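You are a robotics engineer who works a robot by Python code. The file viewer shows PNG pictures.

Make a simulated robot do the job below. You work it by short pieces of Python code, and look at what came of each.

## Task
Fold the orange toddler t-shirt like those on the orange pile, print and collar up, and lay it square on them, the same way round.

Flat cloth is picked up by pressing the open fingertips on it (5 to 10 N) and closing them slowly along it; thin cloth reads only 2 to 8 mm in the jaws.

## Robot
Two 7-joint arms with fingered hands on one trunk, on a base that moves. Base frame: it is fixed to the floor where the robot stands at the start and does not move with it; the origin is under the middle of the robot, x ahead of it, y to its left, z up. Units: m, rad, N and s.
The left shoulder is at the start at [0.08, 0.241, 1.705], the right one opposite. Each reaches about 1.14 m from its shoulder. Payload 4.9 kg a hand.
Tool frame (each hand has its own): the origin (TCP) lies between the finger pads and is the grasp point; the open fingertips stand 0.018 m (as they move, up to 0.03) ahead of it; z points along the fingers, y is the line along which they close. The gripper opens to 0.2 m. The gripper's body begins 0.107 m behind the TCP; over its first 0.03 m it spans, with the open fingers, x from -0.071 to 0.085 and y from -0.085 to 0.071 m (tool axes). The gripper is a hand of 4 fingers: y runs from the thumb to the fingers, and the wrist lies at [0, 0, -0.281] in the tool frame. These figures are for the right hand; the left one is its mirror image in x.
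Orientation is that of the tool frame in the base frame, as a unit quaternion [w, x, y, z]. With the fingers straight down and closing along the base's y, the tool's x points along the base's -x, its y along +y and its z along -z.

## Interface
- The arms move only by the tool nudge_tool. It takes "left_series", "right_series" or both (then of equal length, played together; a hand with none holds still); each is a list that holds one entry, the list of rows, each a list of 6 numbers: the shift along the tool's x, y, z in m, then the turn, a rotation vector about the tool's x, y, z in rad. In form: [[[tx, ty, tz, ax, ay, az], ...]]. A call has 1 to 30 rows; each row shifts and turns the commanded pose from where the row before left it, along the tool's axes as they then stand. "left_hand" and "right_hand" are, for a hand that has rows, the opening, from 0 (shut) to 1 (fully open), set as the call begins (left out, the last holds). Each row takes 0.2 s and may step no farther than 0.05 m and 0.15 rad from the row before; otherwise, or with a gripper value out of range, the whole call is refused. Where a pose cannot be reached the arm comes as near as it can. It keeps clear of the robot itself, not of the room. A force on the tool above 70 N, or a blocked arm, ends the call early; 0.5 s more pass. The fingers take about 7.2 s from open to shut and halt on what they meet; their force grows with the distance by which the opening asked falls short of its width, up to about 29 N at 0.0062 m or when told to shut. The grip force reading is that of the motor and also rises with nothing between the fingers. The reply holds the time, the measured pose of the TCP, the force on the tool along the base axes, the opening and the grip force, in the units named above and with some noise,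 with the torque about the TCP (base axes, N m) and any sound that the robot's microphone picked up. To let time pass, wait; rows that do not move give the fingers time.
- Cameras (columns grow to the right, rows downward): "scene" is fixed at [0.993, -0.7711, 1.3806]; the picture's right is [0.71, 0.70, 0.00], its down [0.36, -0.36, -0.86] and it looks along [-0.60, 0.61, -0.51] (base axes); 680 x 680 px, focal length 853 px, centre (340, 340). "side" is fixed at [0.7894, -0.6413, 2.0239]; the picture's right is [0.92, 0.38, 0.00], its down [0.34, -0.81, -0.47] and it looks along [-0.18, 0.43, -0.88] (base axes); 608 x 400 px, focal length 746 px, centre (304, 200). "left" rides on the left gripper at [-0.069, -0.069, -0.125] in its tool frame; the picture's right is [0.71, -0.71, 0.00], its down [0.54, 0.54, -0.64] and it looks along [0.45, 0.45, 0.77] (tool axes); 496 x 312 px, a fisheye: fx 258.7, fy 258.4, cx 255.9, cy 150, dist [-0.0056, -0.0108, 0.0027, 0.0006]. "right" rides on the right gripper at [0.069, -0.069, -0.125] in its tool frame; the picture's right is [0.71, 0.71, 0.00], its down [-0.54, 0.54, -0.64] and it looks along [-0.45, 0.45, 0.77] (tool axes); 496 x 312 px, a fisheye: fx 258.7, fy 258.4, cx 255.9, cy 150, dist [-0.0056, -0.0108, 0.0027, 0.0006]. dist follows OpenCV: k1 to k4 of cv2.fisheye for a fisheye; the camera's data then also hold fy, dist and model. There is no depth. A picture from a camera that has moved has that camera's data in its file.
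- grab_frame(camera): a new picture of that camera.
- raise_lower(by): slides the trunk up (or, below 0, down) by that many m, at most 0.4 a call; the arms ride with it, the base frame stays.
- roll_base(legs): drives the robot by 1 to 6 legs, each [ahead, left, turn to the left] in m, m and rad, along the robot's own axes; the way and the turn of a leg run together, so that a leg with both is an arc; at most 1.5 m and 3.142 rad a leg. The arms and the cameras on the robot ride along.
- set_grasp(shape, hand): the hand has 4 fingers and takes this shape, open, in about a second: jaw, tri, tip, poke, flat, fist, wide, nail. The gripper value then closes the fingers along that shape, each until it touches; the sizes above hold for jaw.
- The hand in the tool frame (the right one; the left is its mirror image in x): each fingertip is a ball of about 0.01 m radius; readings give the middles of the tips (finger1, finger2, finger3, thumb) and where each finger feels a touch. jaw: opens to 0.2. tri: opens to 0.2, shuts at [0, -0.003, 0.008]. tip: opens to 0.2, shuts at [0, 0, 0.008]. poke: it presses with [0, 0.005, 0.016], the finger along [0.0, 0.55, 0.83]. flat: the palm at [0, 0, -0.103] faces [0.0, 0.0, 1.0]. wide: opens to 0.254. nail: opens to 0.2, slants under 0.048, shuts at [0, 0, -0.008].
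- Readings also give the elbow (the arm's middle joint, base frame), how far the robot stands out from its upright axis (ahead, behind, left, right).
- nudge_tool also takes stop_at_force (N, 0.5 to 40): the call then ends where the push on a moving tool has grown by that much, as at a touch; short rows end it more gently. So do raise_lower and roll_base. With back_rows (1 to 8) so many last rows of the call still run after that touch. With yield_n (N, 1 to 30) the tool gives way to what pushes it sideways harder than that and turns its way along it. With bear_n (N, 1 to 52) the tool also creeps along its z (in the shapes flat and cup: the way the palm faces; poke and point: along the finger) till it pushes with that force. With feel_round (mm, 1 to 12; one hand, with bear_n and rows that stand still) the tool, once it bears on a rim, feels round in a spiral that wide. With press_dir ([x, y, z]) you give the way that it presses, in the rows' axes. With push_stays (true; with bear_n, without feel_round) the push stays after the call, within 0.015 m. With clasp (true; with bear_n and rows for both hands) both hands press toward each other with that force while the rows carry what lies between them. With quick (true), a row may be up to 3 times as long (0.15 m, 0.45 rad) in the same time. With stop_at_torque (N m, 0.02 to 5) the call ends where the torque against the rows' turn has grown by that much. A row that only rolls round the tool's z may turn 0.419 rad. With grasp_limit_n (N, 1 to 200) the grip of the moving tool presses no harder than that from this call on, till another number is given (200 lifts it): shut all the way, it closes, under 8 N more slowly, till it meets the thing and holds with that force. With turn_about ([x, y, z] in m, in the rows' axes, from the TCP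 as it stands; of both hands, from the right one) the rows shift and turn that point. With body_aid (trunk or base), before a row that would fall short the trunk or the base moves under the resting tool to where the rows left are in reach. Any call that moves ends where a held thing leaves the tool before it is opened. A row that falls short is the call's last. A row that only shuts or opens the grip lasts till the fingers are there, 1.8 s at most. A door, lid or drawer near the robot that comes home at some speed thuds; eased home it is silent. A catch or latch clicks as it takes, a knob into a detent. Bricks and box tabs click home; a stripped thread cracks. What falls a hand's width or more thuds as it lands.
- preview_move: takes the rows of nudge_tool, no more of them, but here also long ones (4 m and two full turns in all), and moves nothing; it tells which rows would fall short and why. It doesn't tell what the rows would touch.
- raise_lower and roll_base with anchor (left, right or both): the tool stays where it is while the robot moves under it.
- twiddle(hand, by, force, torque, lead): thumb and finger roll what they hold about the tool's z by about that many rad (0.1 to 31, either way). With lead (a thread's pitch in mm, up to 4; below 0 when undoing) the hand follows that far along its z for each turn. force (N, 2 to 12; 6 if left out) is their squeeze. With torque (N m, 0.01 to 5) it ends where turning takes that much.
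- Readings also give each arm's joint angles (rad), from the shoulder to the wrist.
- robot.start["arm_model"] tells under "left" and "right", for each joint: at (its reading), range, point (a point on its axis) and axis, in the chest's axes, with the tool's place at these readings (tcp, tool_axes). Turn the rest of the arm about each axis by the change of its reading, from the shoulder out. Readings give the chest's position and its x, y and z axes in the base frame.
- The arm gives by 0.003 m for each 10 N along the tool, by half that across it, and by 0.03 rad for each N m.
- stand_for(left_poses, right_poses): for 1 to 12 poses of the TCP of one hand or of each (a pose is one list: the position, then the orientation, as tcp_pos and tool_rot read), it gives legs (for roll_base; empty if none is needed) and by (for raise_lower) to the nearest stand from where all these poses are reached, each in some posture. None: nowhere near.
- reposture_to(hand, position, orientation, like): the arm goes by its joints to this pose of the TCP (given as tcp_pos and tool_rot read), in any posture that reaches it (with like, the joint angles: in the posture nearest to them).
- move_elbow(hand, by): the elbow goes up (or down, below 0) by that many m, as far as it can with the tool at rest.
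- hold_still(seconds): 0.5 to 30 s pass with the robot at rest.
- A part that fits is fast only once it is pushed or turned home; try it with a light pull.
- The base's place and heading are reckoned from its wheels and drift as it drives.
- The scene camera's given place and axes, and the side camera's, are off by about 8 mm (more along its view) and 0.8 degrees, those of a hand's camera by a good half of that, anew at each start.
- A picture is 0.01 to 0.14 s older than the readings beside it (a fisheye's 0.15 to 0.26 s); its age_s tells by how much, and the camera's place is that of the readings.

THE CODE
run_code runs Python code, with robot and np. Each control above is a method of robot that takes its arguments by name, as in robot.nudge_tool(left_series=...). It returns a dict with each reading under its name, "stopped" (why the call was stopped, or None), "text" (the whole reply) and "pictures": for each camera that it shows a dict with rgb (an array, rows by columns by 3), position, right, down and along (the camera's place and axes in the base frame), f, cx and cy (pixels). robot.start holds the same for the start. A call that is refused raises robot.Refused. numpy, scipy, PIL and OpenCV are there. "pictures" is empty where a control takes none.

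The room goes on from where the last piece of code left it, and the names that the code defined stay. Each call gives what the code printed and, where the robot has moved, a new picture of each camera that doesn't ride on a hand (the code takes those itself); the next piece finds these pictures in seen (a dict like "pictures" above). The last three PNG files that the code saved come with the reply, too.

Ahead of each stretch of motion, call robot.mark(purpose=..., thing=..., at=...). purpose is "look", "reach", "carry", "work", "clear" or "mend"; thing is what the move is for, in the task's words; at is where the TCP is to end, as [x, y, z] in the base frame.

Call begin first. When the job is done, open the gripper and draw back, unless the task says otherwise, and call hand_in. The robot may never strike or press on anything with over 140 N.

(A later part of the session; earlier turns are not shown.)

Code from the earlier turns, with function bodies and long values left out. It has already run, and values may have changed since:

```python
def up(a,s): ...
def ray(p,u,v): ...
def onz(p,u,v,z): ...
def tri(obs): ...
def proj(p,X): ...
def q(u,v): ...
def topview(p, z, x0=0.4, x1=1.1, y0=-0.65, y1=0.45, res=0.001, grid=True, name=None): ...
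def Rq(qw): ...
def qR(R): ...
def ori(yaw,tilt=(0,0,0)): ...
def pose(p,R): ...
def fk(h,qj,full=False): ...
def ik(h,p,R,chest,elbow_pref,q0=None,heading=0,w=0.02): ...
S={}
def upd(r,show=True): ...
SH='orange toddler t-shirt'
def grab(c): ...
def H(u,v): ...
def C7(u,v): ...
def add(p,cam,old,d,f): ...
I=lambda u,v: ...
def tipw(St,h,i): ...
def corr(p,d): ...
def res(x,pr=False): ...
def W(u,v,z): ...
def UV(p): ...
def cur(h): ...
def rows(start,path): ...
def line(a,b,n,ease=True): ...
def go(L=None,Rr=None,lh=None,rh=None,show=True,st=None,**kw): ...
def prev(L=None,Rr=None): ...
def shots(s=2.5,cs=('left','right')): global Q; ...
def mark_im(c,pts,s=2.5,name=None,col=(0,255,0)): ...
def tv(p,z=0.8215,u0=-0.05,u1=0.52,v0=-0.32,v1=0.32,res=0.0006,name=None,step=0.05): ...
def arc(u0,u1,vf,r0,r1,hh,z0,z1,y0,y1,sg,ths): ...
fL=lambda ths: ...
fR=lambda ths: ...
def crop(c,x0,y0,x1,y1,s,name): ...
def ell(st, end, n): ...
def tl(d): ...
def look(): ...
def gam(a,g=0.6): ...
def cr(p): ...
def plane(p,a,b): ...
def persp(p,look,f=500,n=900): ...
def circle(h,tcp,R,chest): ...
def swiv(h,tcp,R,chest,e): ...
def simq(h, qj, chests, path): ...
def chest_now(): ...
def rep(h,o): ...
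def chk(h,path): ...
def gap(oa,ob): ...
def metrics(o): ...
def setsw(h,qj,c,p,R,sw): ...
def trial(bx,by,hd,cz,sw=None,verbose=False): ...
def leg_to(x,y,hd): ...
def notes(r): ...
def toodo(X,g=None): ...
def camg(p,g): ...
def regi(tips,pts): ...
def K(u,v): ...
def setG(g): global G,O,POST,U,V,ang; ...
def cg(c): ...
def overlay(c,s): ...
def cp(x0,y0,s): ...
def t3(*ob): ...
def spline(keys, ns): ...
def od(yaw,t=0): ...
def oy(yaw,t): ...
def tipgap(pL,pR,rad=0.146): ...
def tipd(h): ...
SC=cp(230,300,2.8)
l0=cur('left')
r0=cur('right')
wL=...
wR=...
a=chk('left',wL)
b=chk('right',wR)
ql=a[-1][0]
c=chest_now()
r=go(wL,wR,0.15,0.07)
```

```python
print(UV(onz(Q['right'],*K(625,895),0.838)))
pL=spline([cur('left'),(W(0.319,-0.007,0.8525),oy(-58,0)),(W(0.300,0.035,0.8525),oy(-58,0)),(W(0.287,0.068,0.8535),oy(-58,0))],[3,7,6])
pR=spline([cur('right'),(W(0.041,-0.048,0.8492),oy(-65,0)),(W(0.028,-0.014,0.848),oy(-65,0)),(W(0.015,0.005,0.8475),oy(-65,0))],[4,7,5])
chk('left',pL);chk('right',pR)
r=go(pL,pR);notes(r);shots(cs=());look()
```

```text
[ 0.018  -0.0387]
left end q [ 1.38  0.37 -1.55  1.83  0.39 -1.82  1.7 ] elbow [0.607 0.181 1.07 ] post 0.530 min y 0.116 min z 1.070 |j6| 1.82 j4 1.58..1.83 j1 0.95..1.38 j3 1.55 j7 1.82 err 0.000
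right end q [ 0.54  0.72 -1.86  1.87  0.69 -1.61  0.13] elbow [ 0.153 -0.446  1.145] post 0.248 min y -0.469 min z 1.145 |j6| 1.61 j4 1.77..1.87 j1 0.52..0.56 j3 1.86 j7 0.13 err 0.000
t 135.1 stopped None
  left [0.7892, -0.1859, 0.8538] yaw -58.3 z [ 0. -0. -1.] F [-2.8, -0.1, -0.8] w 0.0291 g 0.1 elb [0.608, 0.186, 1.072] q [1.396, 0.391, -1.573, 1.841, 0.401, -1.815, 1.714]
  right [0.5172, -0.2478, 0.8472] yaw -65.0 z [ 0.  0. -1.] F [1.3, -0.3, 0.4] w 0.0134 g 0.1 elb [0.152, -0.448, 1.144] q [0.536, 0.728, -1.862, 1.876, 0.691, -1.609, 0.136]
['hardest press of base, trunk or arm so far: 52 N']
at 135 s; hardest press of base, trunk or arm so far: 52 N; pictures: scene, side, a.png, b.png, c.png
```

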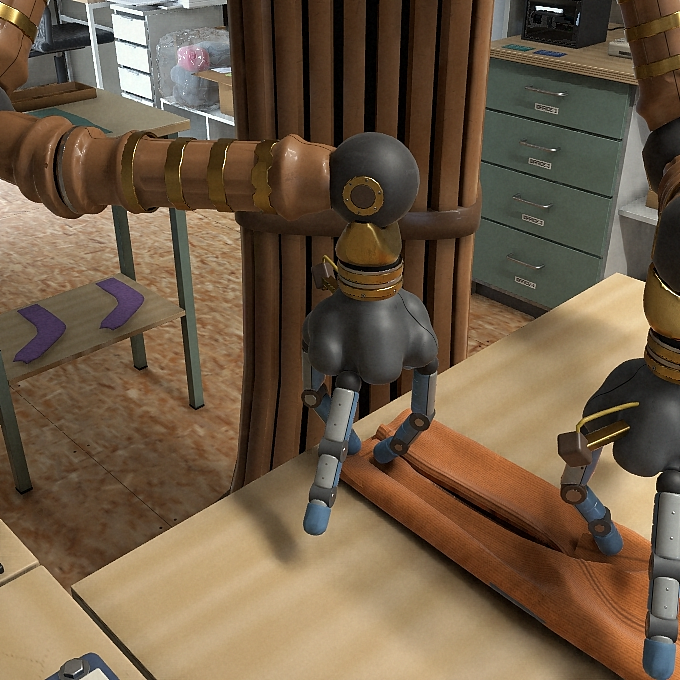

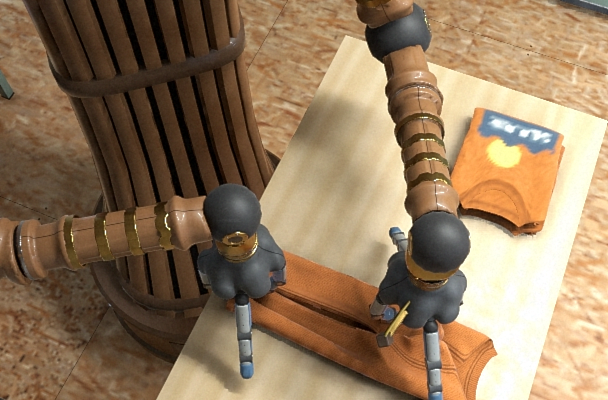

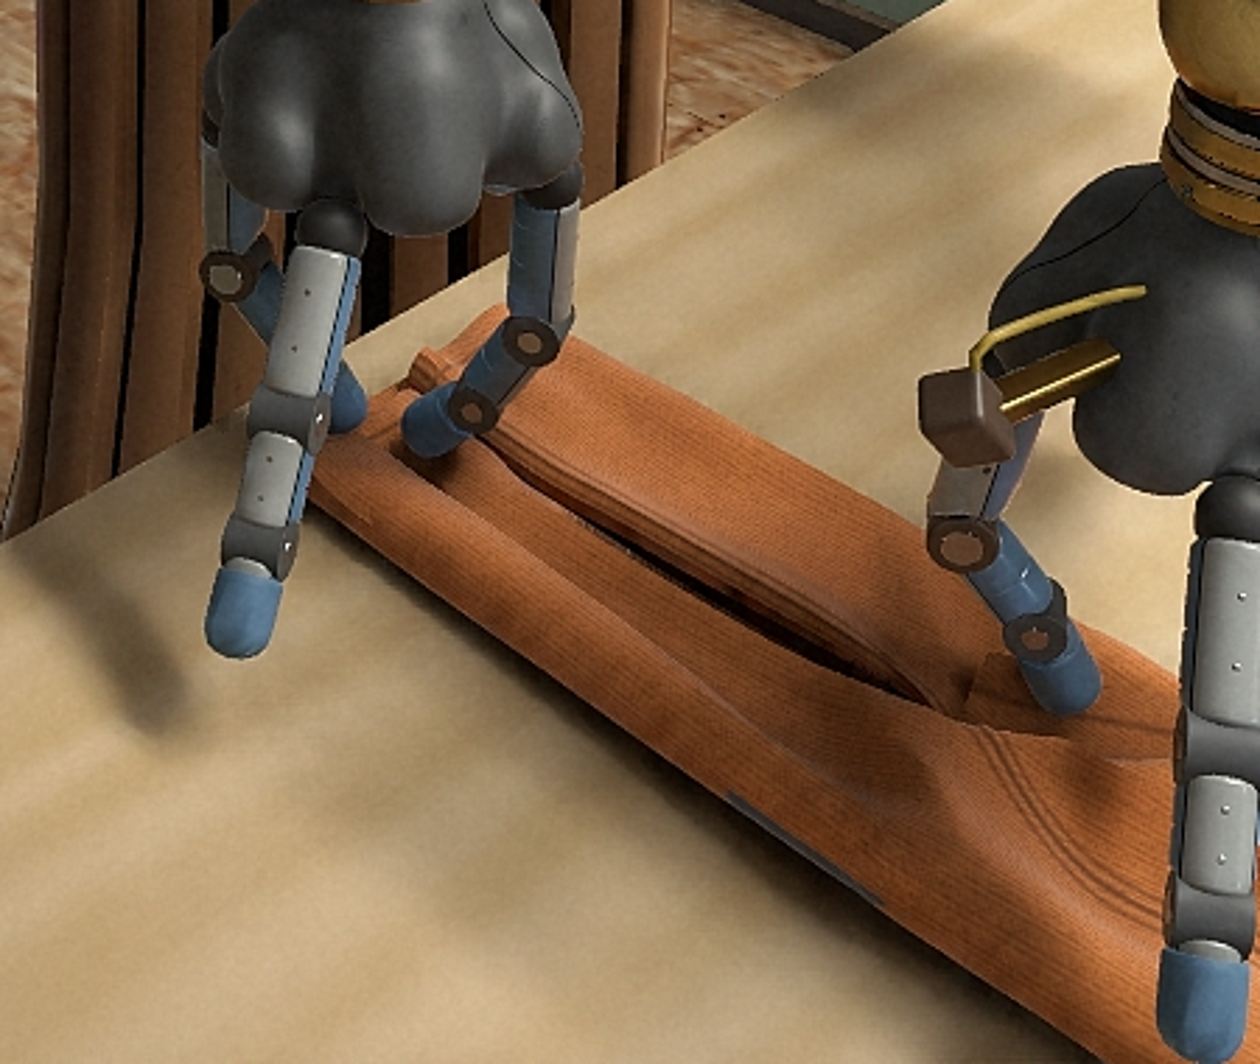

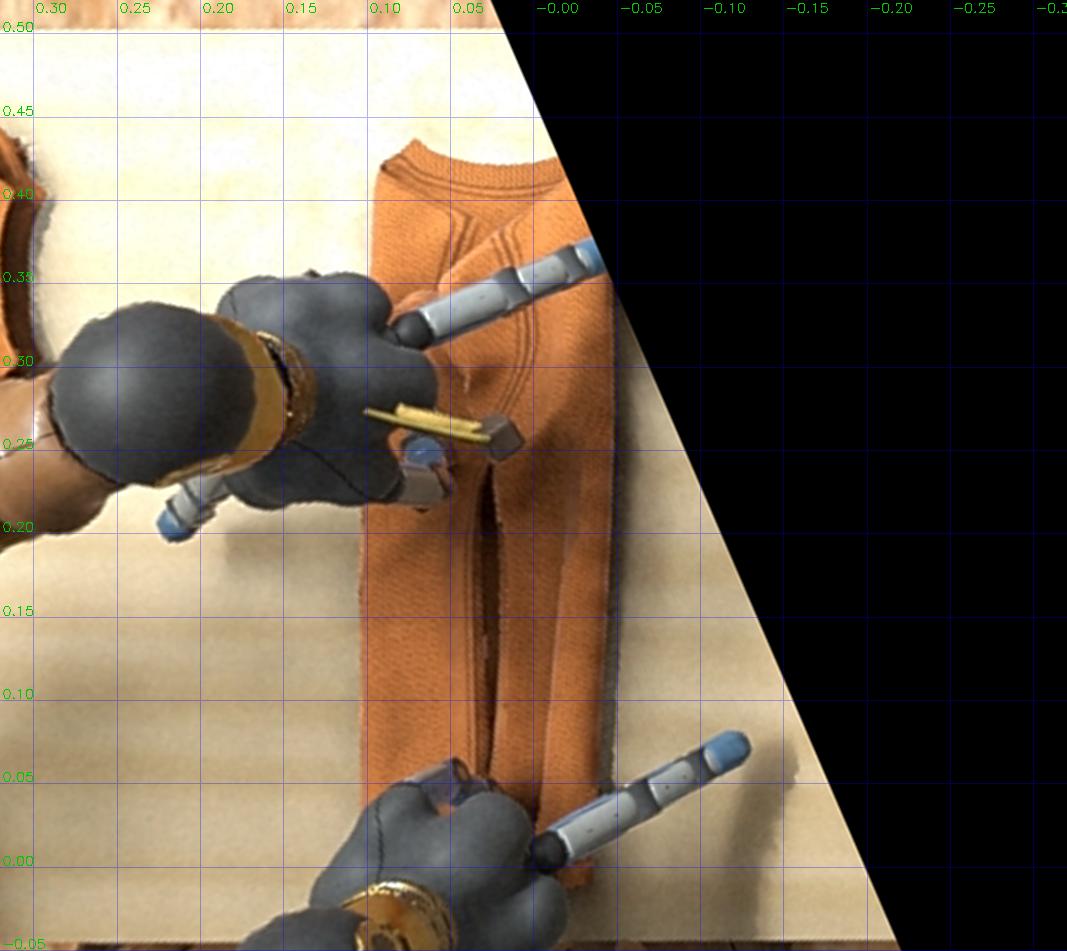

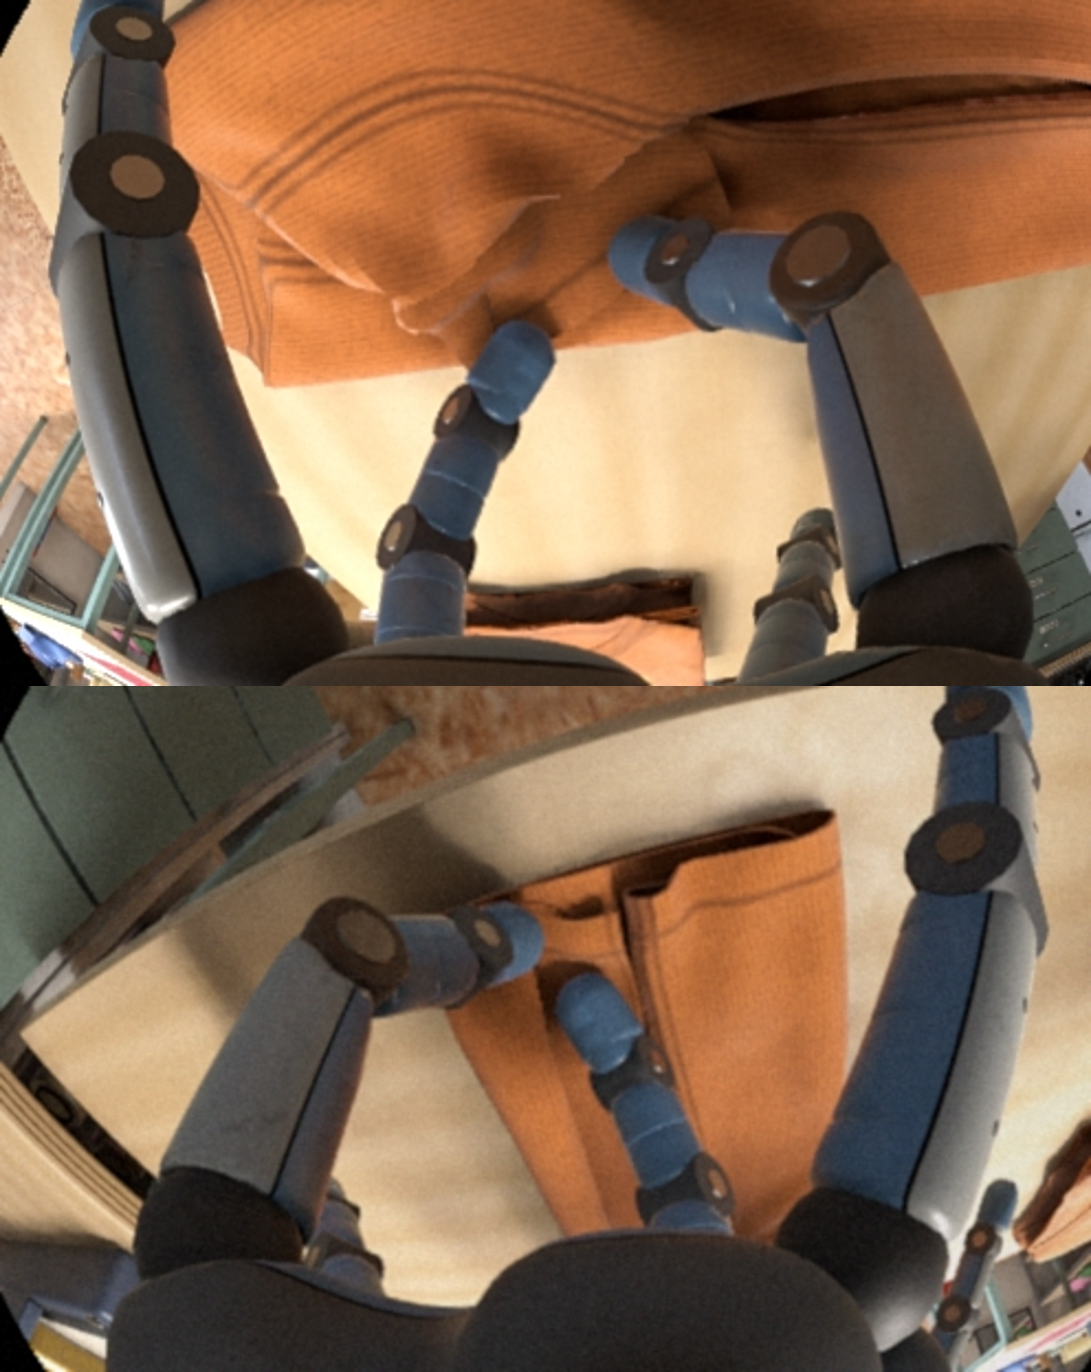

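```python
pL=spline([cur('left'),(W(0.286,0.062,0.876),oy(-62,0)),(W(0.277,0.012,0.874),oy(-88,0)),(W(0.275,0.008,0.868),oy(-90,0))],[3,9,3])
pR=spline([cur('right'),(W(0.018,0.006,0.862),oy(-67,0)),(W(0.044,0.013,0.863),oy(-89,0)),(W(0.046,0.014,0.858),oy(-90,0))],[3,9,3])
a=chk('left',pL);b=chk('right',pR);print(gap(a,b),min(tipgap(pL,pR)))
robot.mark(purpose='mend',thing=SH,at=[float(v) for v in W(0.275,-0.04,0.85)])
r=go(pL,pR,0.55,0.2);notes(r);shots(cs=());look()
```

```text
left end q [ 1.12  0.56 -1.53  1.76  0.57 -1.76  1.39] elbow [0.684 0.157 1.107] post 0.514 min y 0.157 min z 1.072 |j6| 1.85 j4 1.76..1.86 j1 1.12..1.38 j3 1.56 j7 1.72 err 0.000
right end q [ 0.46  0.62 -1.7   1.82  0.62 -1.7   0.48] elbow [ 0.169 -0.407  1.12 ] post 0.292 min y -0.447 min z 1.120 |j6| 1.70 j4 1.82..1.89 j1 0.46..0.54 j3 1.86 j7 0.48 err 0.000
0.222 0.229
t 138.7 stopped None
  left [0.7779, -0.2454, 0.8682] yaw -89.6 z [ 0.  0. -1.] F [-2.0, 1.3, 0.5] w 0.1091 g 0.0 elb [0.679, 0.159, 1.107] q [1.14, 0.555, -1.536, 1.777, 0.562, -1.759, 1.396]
  right [0.5484, -0.2387, 0.858] yaw -90.1 z [-0. -0. -1.] F [-0.6, -0.8, 1.8] w 0.0397 g 0.1 elb [0.168, -0.405, 1.118] q [0.45, 0.613, -1.689, 1.82, 0.609, -1.71, 0.482]
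['hardest press of base, trunk or arm so far: 52 N']
at 139 s; hardest press of base, trunk or arm so far: 52 N; pictures: scene, side, a.png, b.png, c.png
```

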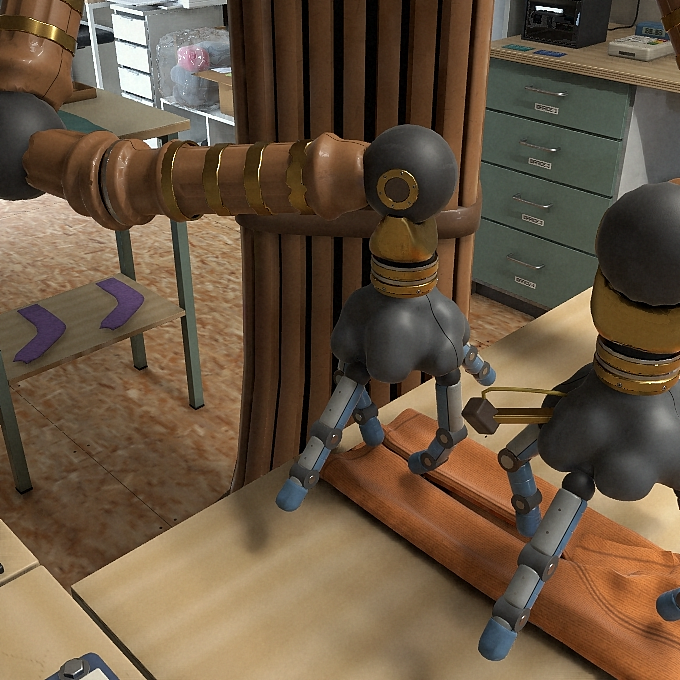

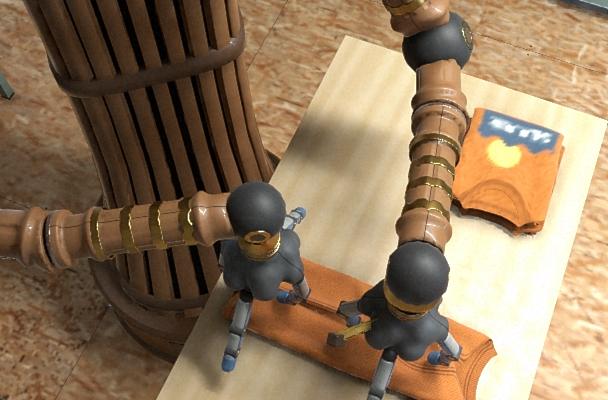

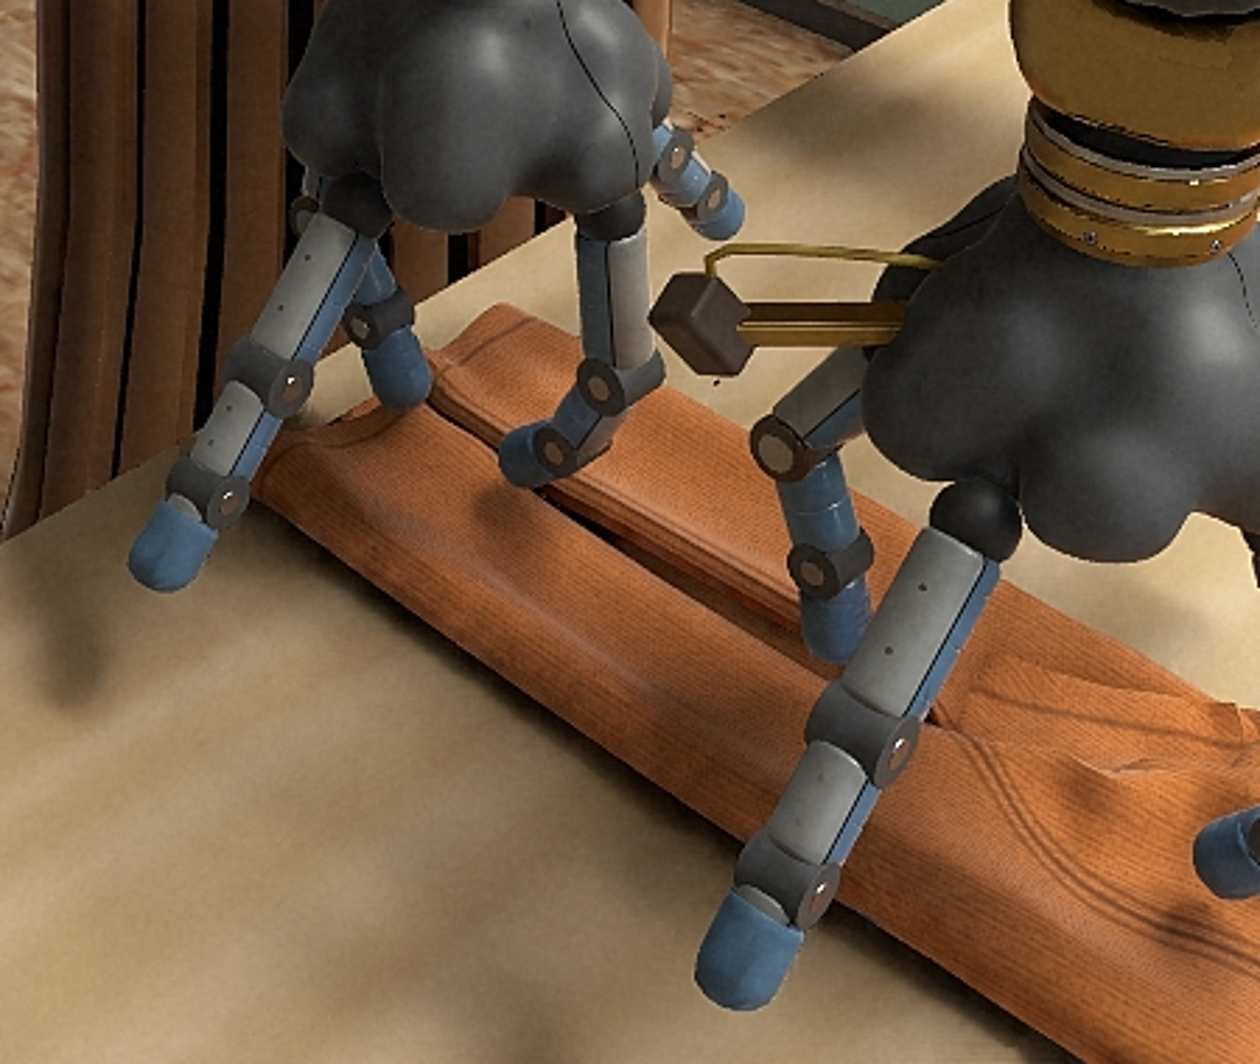

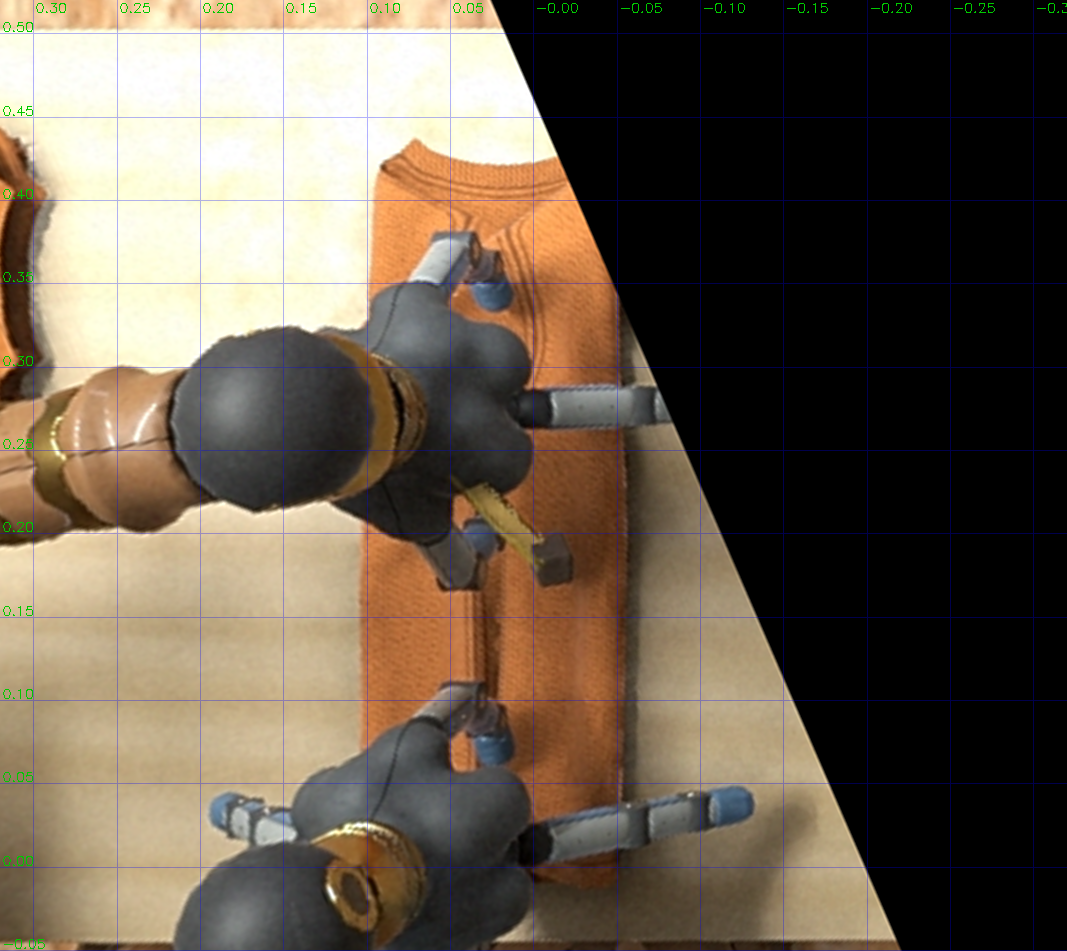

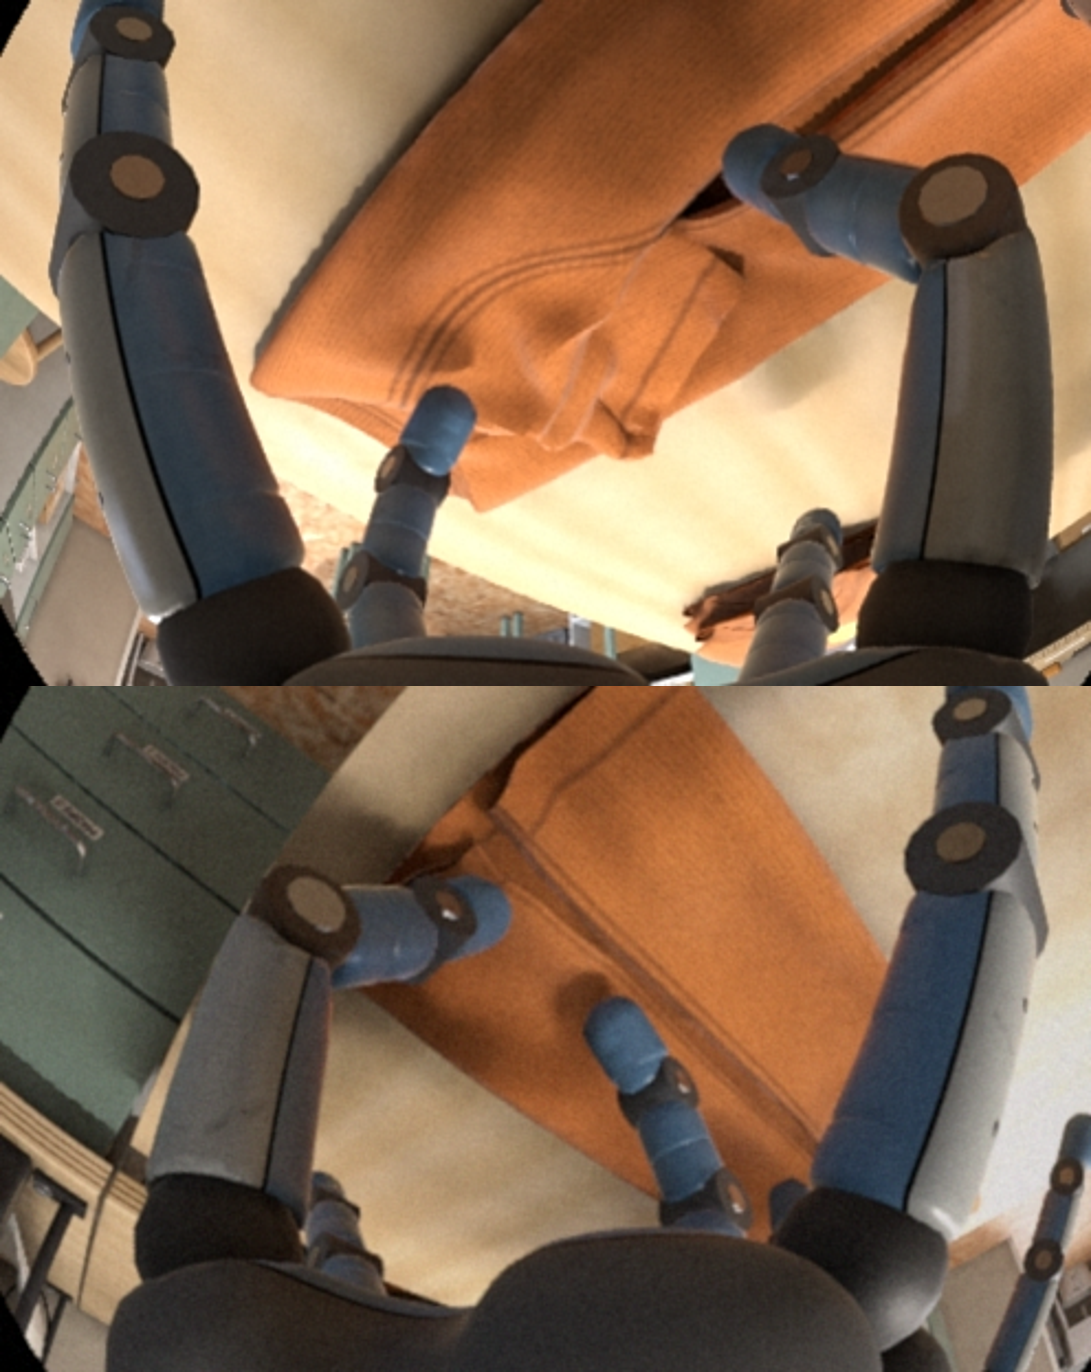

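```python
look()
```

```text
at 139 s; hardest press of base, trunk or arm so far: 52 N; pictures: a.png, b.png, c.png
```

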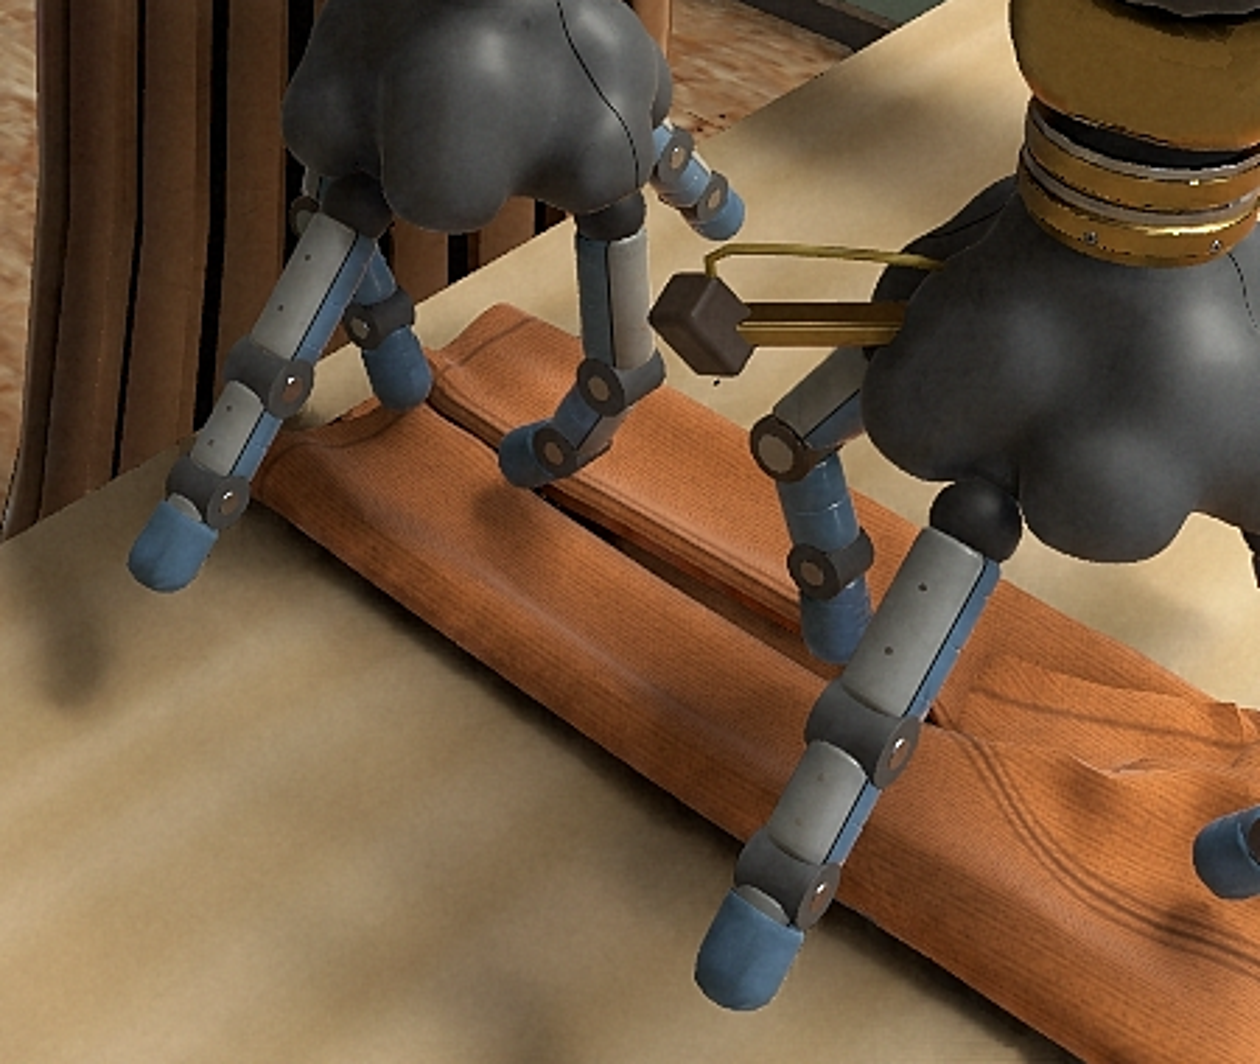

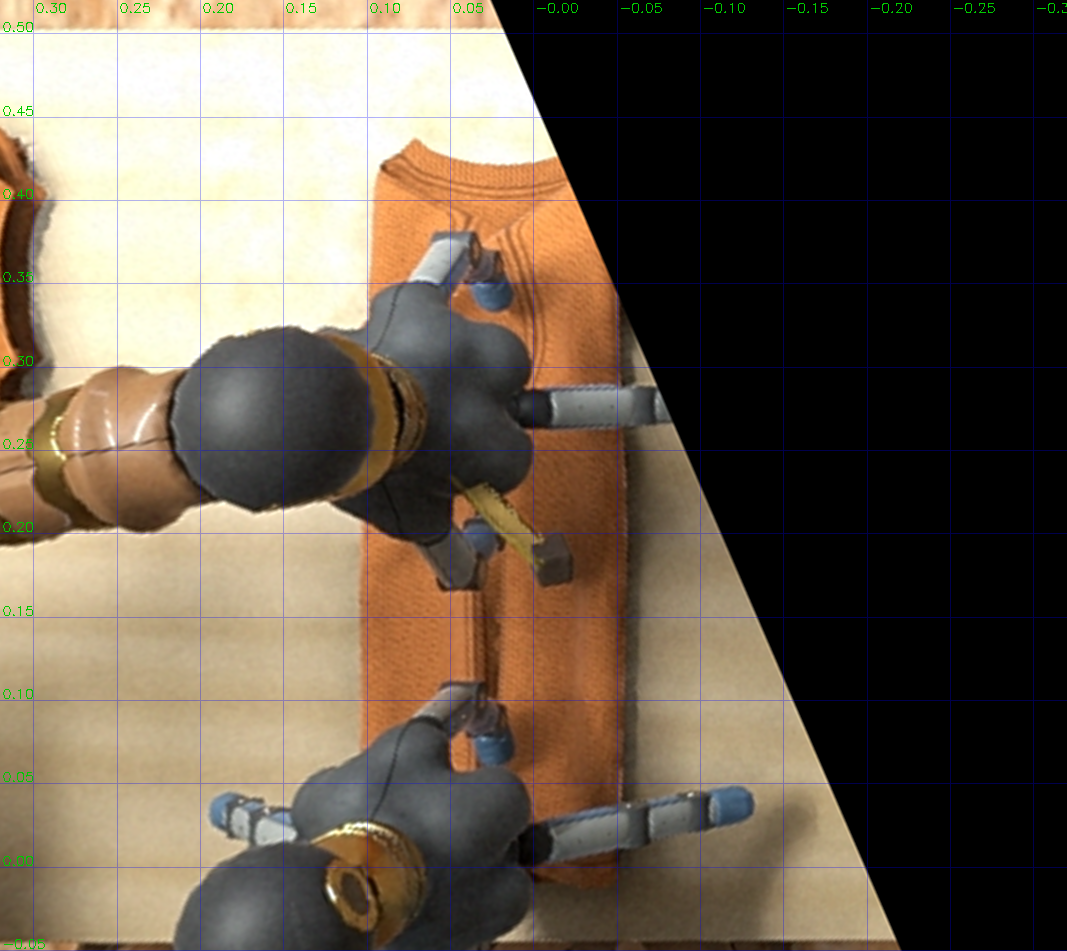

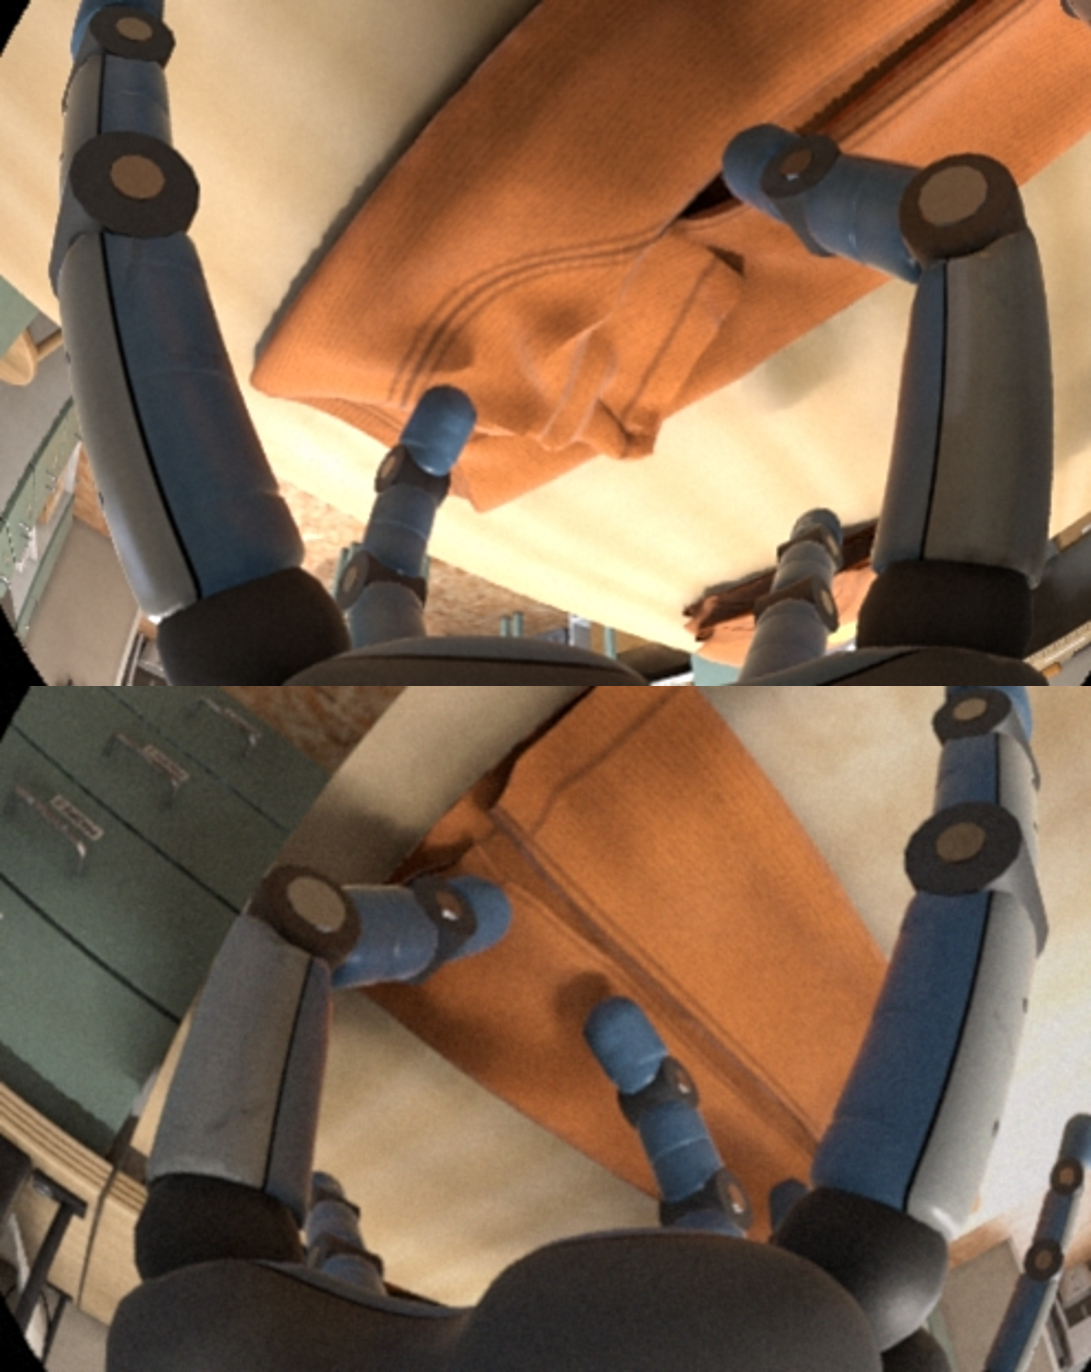

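```python
for h in('left','right'):
    print(h,[ (UV(tipw(S,h,i)),round(tipw(S,h,i)[2]-0.01,4)) for i in (1,3)], S[h+'_fingertips'])
kL=[cur('left'),(W(0.275,0.003,0.8505),oy(-90,2.5)),(W(0.275,-0.018,0.8500),oy(-90,2.5))]
kR=[cur('right'),(W(0.05,0.003,0.8478),oy(-90,0)),(W(0.05,-0.018,0.8472),oy(-90,0))]
pL=spline(kL,[3,4]);pR=spline(kR,[3,4])
for i in (1,3): print(kL[2][0]+kL[2][1].apply(S['left_fingertips'][i]))
chk('right',pR);chk('left',pL)
robot.mark(purpose='mend',thing=SH,at=kR[-1][0].tolist())
r=go(pL,pR);notes(r)
shots(cs=());look()
```

```text
left [(array([0.3398, 0.0086]), np.float64(0.8507)), (array([0.2114, 0.0075]), np.float64(0.85))] [[-0.1457, -0.0005, -0.0134], [-0.0001, 0.0642, 0.0077], [0.1446, -0.0003, -0.0123], [0.0, -0.0642, 0.008]]
right [(array([0.075 , 0.0145]), np.float64(0.8395)), (array([0.0174, 0.0142]), np.float64(0.8406))] [[0.1458, 0.001, -0.0133], [0.0002, 0.0289, 0.0084], [-0.1433, -0.0004, -0.0113], [-0.0001, -0.0287, 0.0075]]
[ 0.84169679 -0.27173665  0.84510769]
[ 0.71343255 -0.27137447  0.83920725]
right end q [ 0.49  0.63 -1.69  1.77  0.63 -1.66  0.41] elbow [ 0.163 -0.414  1.124] post 0.292 min y -0.414 min z 1.119 |j6| 1.70 j4 1.77..1.81 j1 0.46..0.49 j3 1.69 j7 0.47 err 0.000
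left end q [ 1.03  0.56 -1.51  1.69  0.52 -1.7   1.43] elbow [0.686 0.135 1.109] post 0.487 min y 0.135 min z 1.104 |j6| 1.76 j4 1.69..1.76 j1 1.03..1.13 j3 1.56 j7 1.43 err 0.000
t 140.5 stopped None
  left [0.7766, -0.2718, 0.8495] yaw -90.5 z [ 0.04  0.01 -1.  ] F [-1.5, -0.3, -0.2] w 0.1091 g 0.1 elb [0.681, 0.136, 1.107] q [1.044, 0.557, -1.508, 1.703, 0.522, -1.712, 1.412]
  right [0.5516, -0.2712, 0.8474] yaw -90.1 z [-0. -0. -1.] F [0.6, 1.8, -0.5] w 0.0397 g 0.0 elb [0.162, -0.417, 1.123] q [0.483, 0.637, -1.691, 1.78, 0.63, -1.67, 0.429]
['hardest press of base, trunk or arm so far: 52 N']
at 141 s; hardest press of base, trunk or arm so far: 52 N; pictures: scene, side, a.png, b.png, c.png
```

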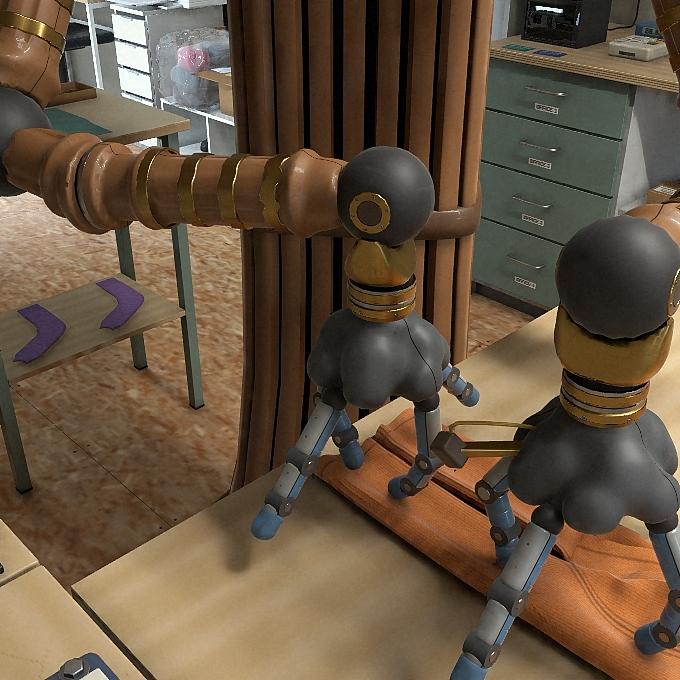

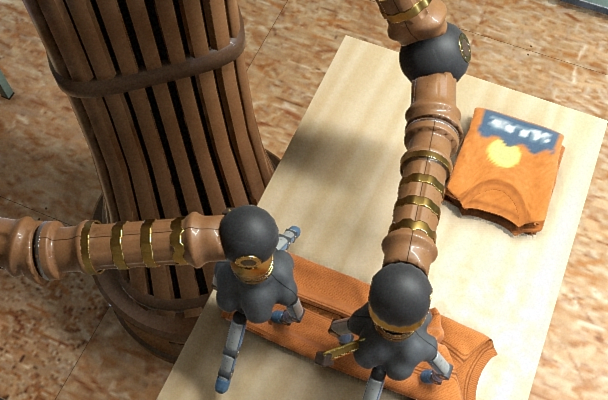

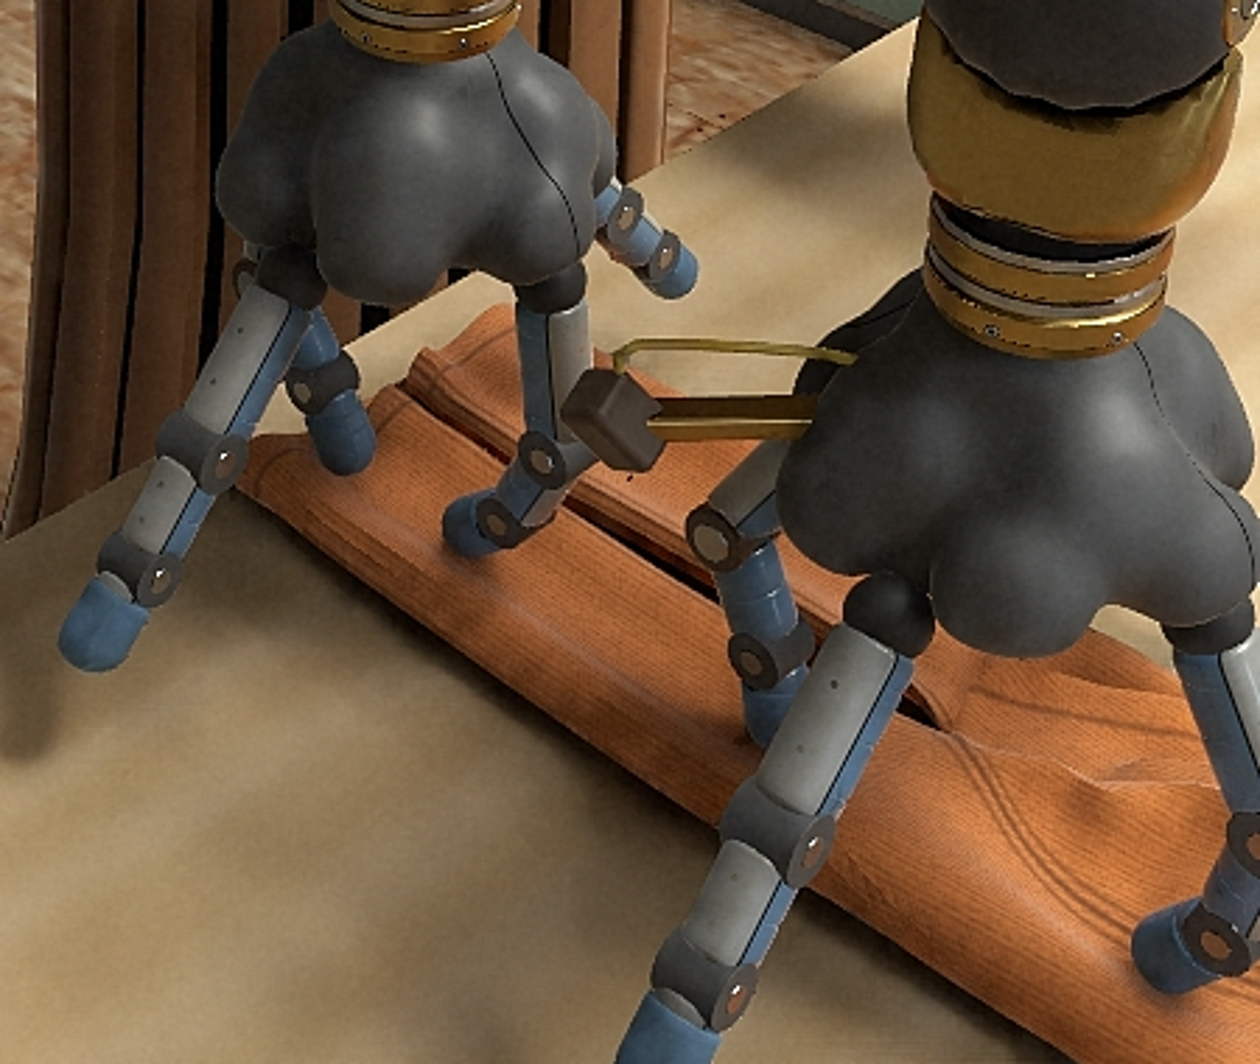

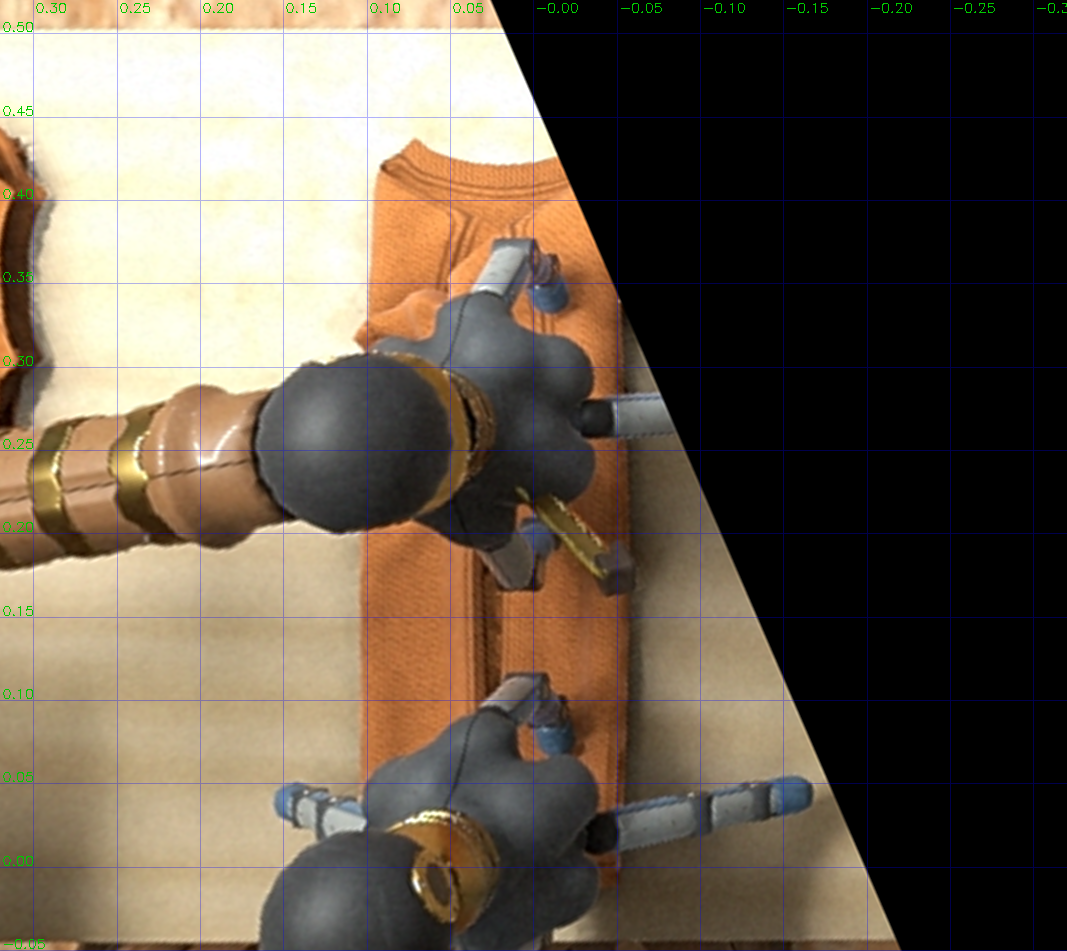

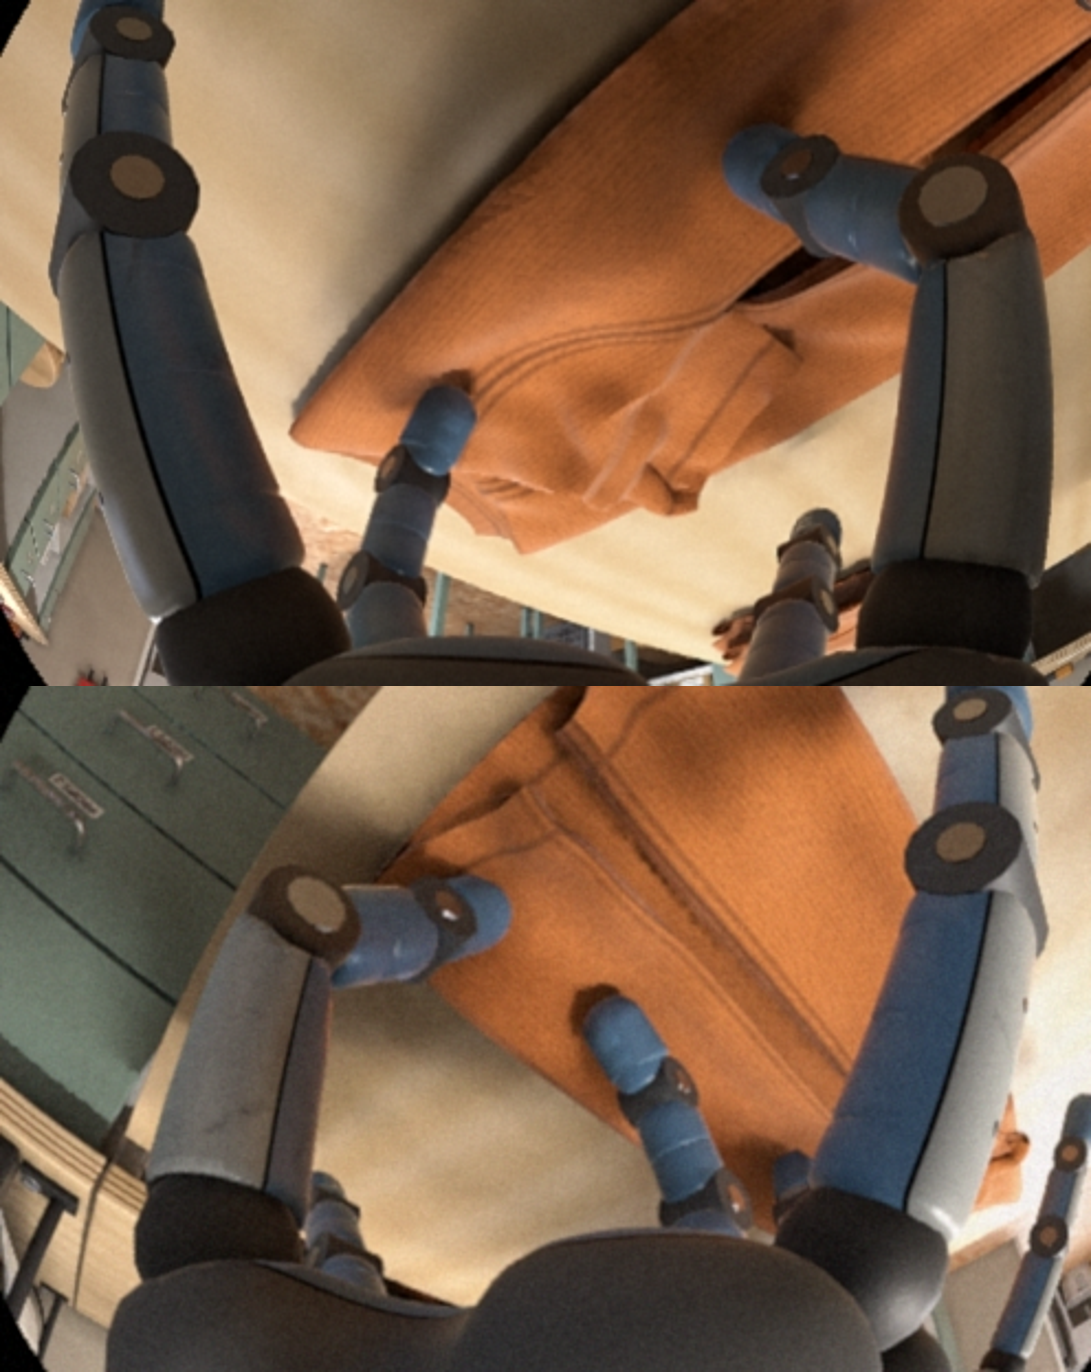

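```python
kL=[cur('left'),(W(0.275,-0.021,0.8460),oy(-90,1.2)),(W(0.275,-0.039,0.8458),oy(-90,1.2))]
kR=[cur('right'),(W(0.05,-0.021,0.8443),oy(-90,0)),(W(0.05,-0.039,0.8441),oy(-90,0))]
pL=spline(kL,[2,4]);pR=spline(kR,[2,4])
chk('right',pR)
robot.mark(purpose='mend',thing=SH,at=kR[-1][0].tolist())
r=go(pL,pR);notes(r)
shots(cs=());look()
```

```text
right end q [ 0.51  0.65 -1.69  1.75  0.65 -1.64  0.38] elbow [ 0.159 -0.423  1.128] post 0.280 min y -0.423 min z 1.124 |j6| 1.66 j4 1.75..1.77 j1 0.49..0.51 j3 1.69 j7 0.42 err 0.000
t 142.2 stopped None
  left [0.7774, -0.2929, 0.8462] yaw -89.8 z [ 0.02 -0.01 -1.  ] F [-1.1, -0.1, 0.1] w 0.1091 g 0.0 elb [0.689, 0.119, 1.114] q [0.969, 0.576, -1.464, 1.646, 0.553, -1.681, 1.433]
  right [0.5525, -0.2918, 0.8442] yaw -90.1 z [ 0.  0. -1.] F [-1.3, 0.6, 0.9] w 0.0397 g 0.0 elb [0.156, -0.423, 1.127] q [0.511, 0.648, -1.689, 1.759, 0.642, -1.646, 0.389]
['hardest press of base, trunk or arm so far: 52 N']
at 142 s; hardest press of base, trunk or arm so far: 52 N; pictures: scene, side, a.png, b.png, c.png
```

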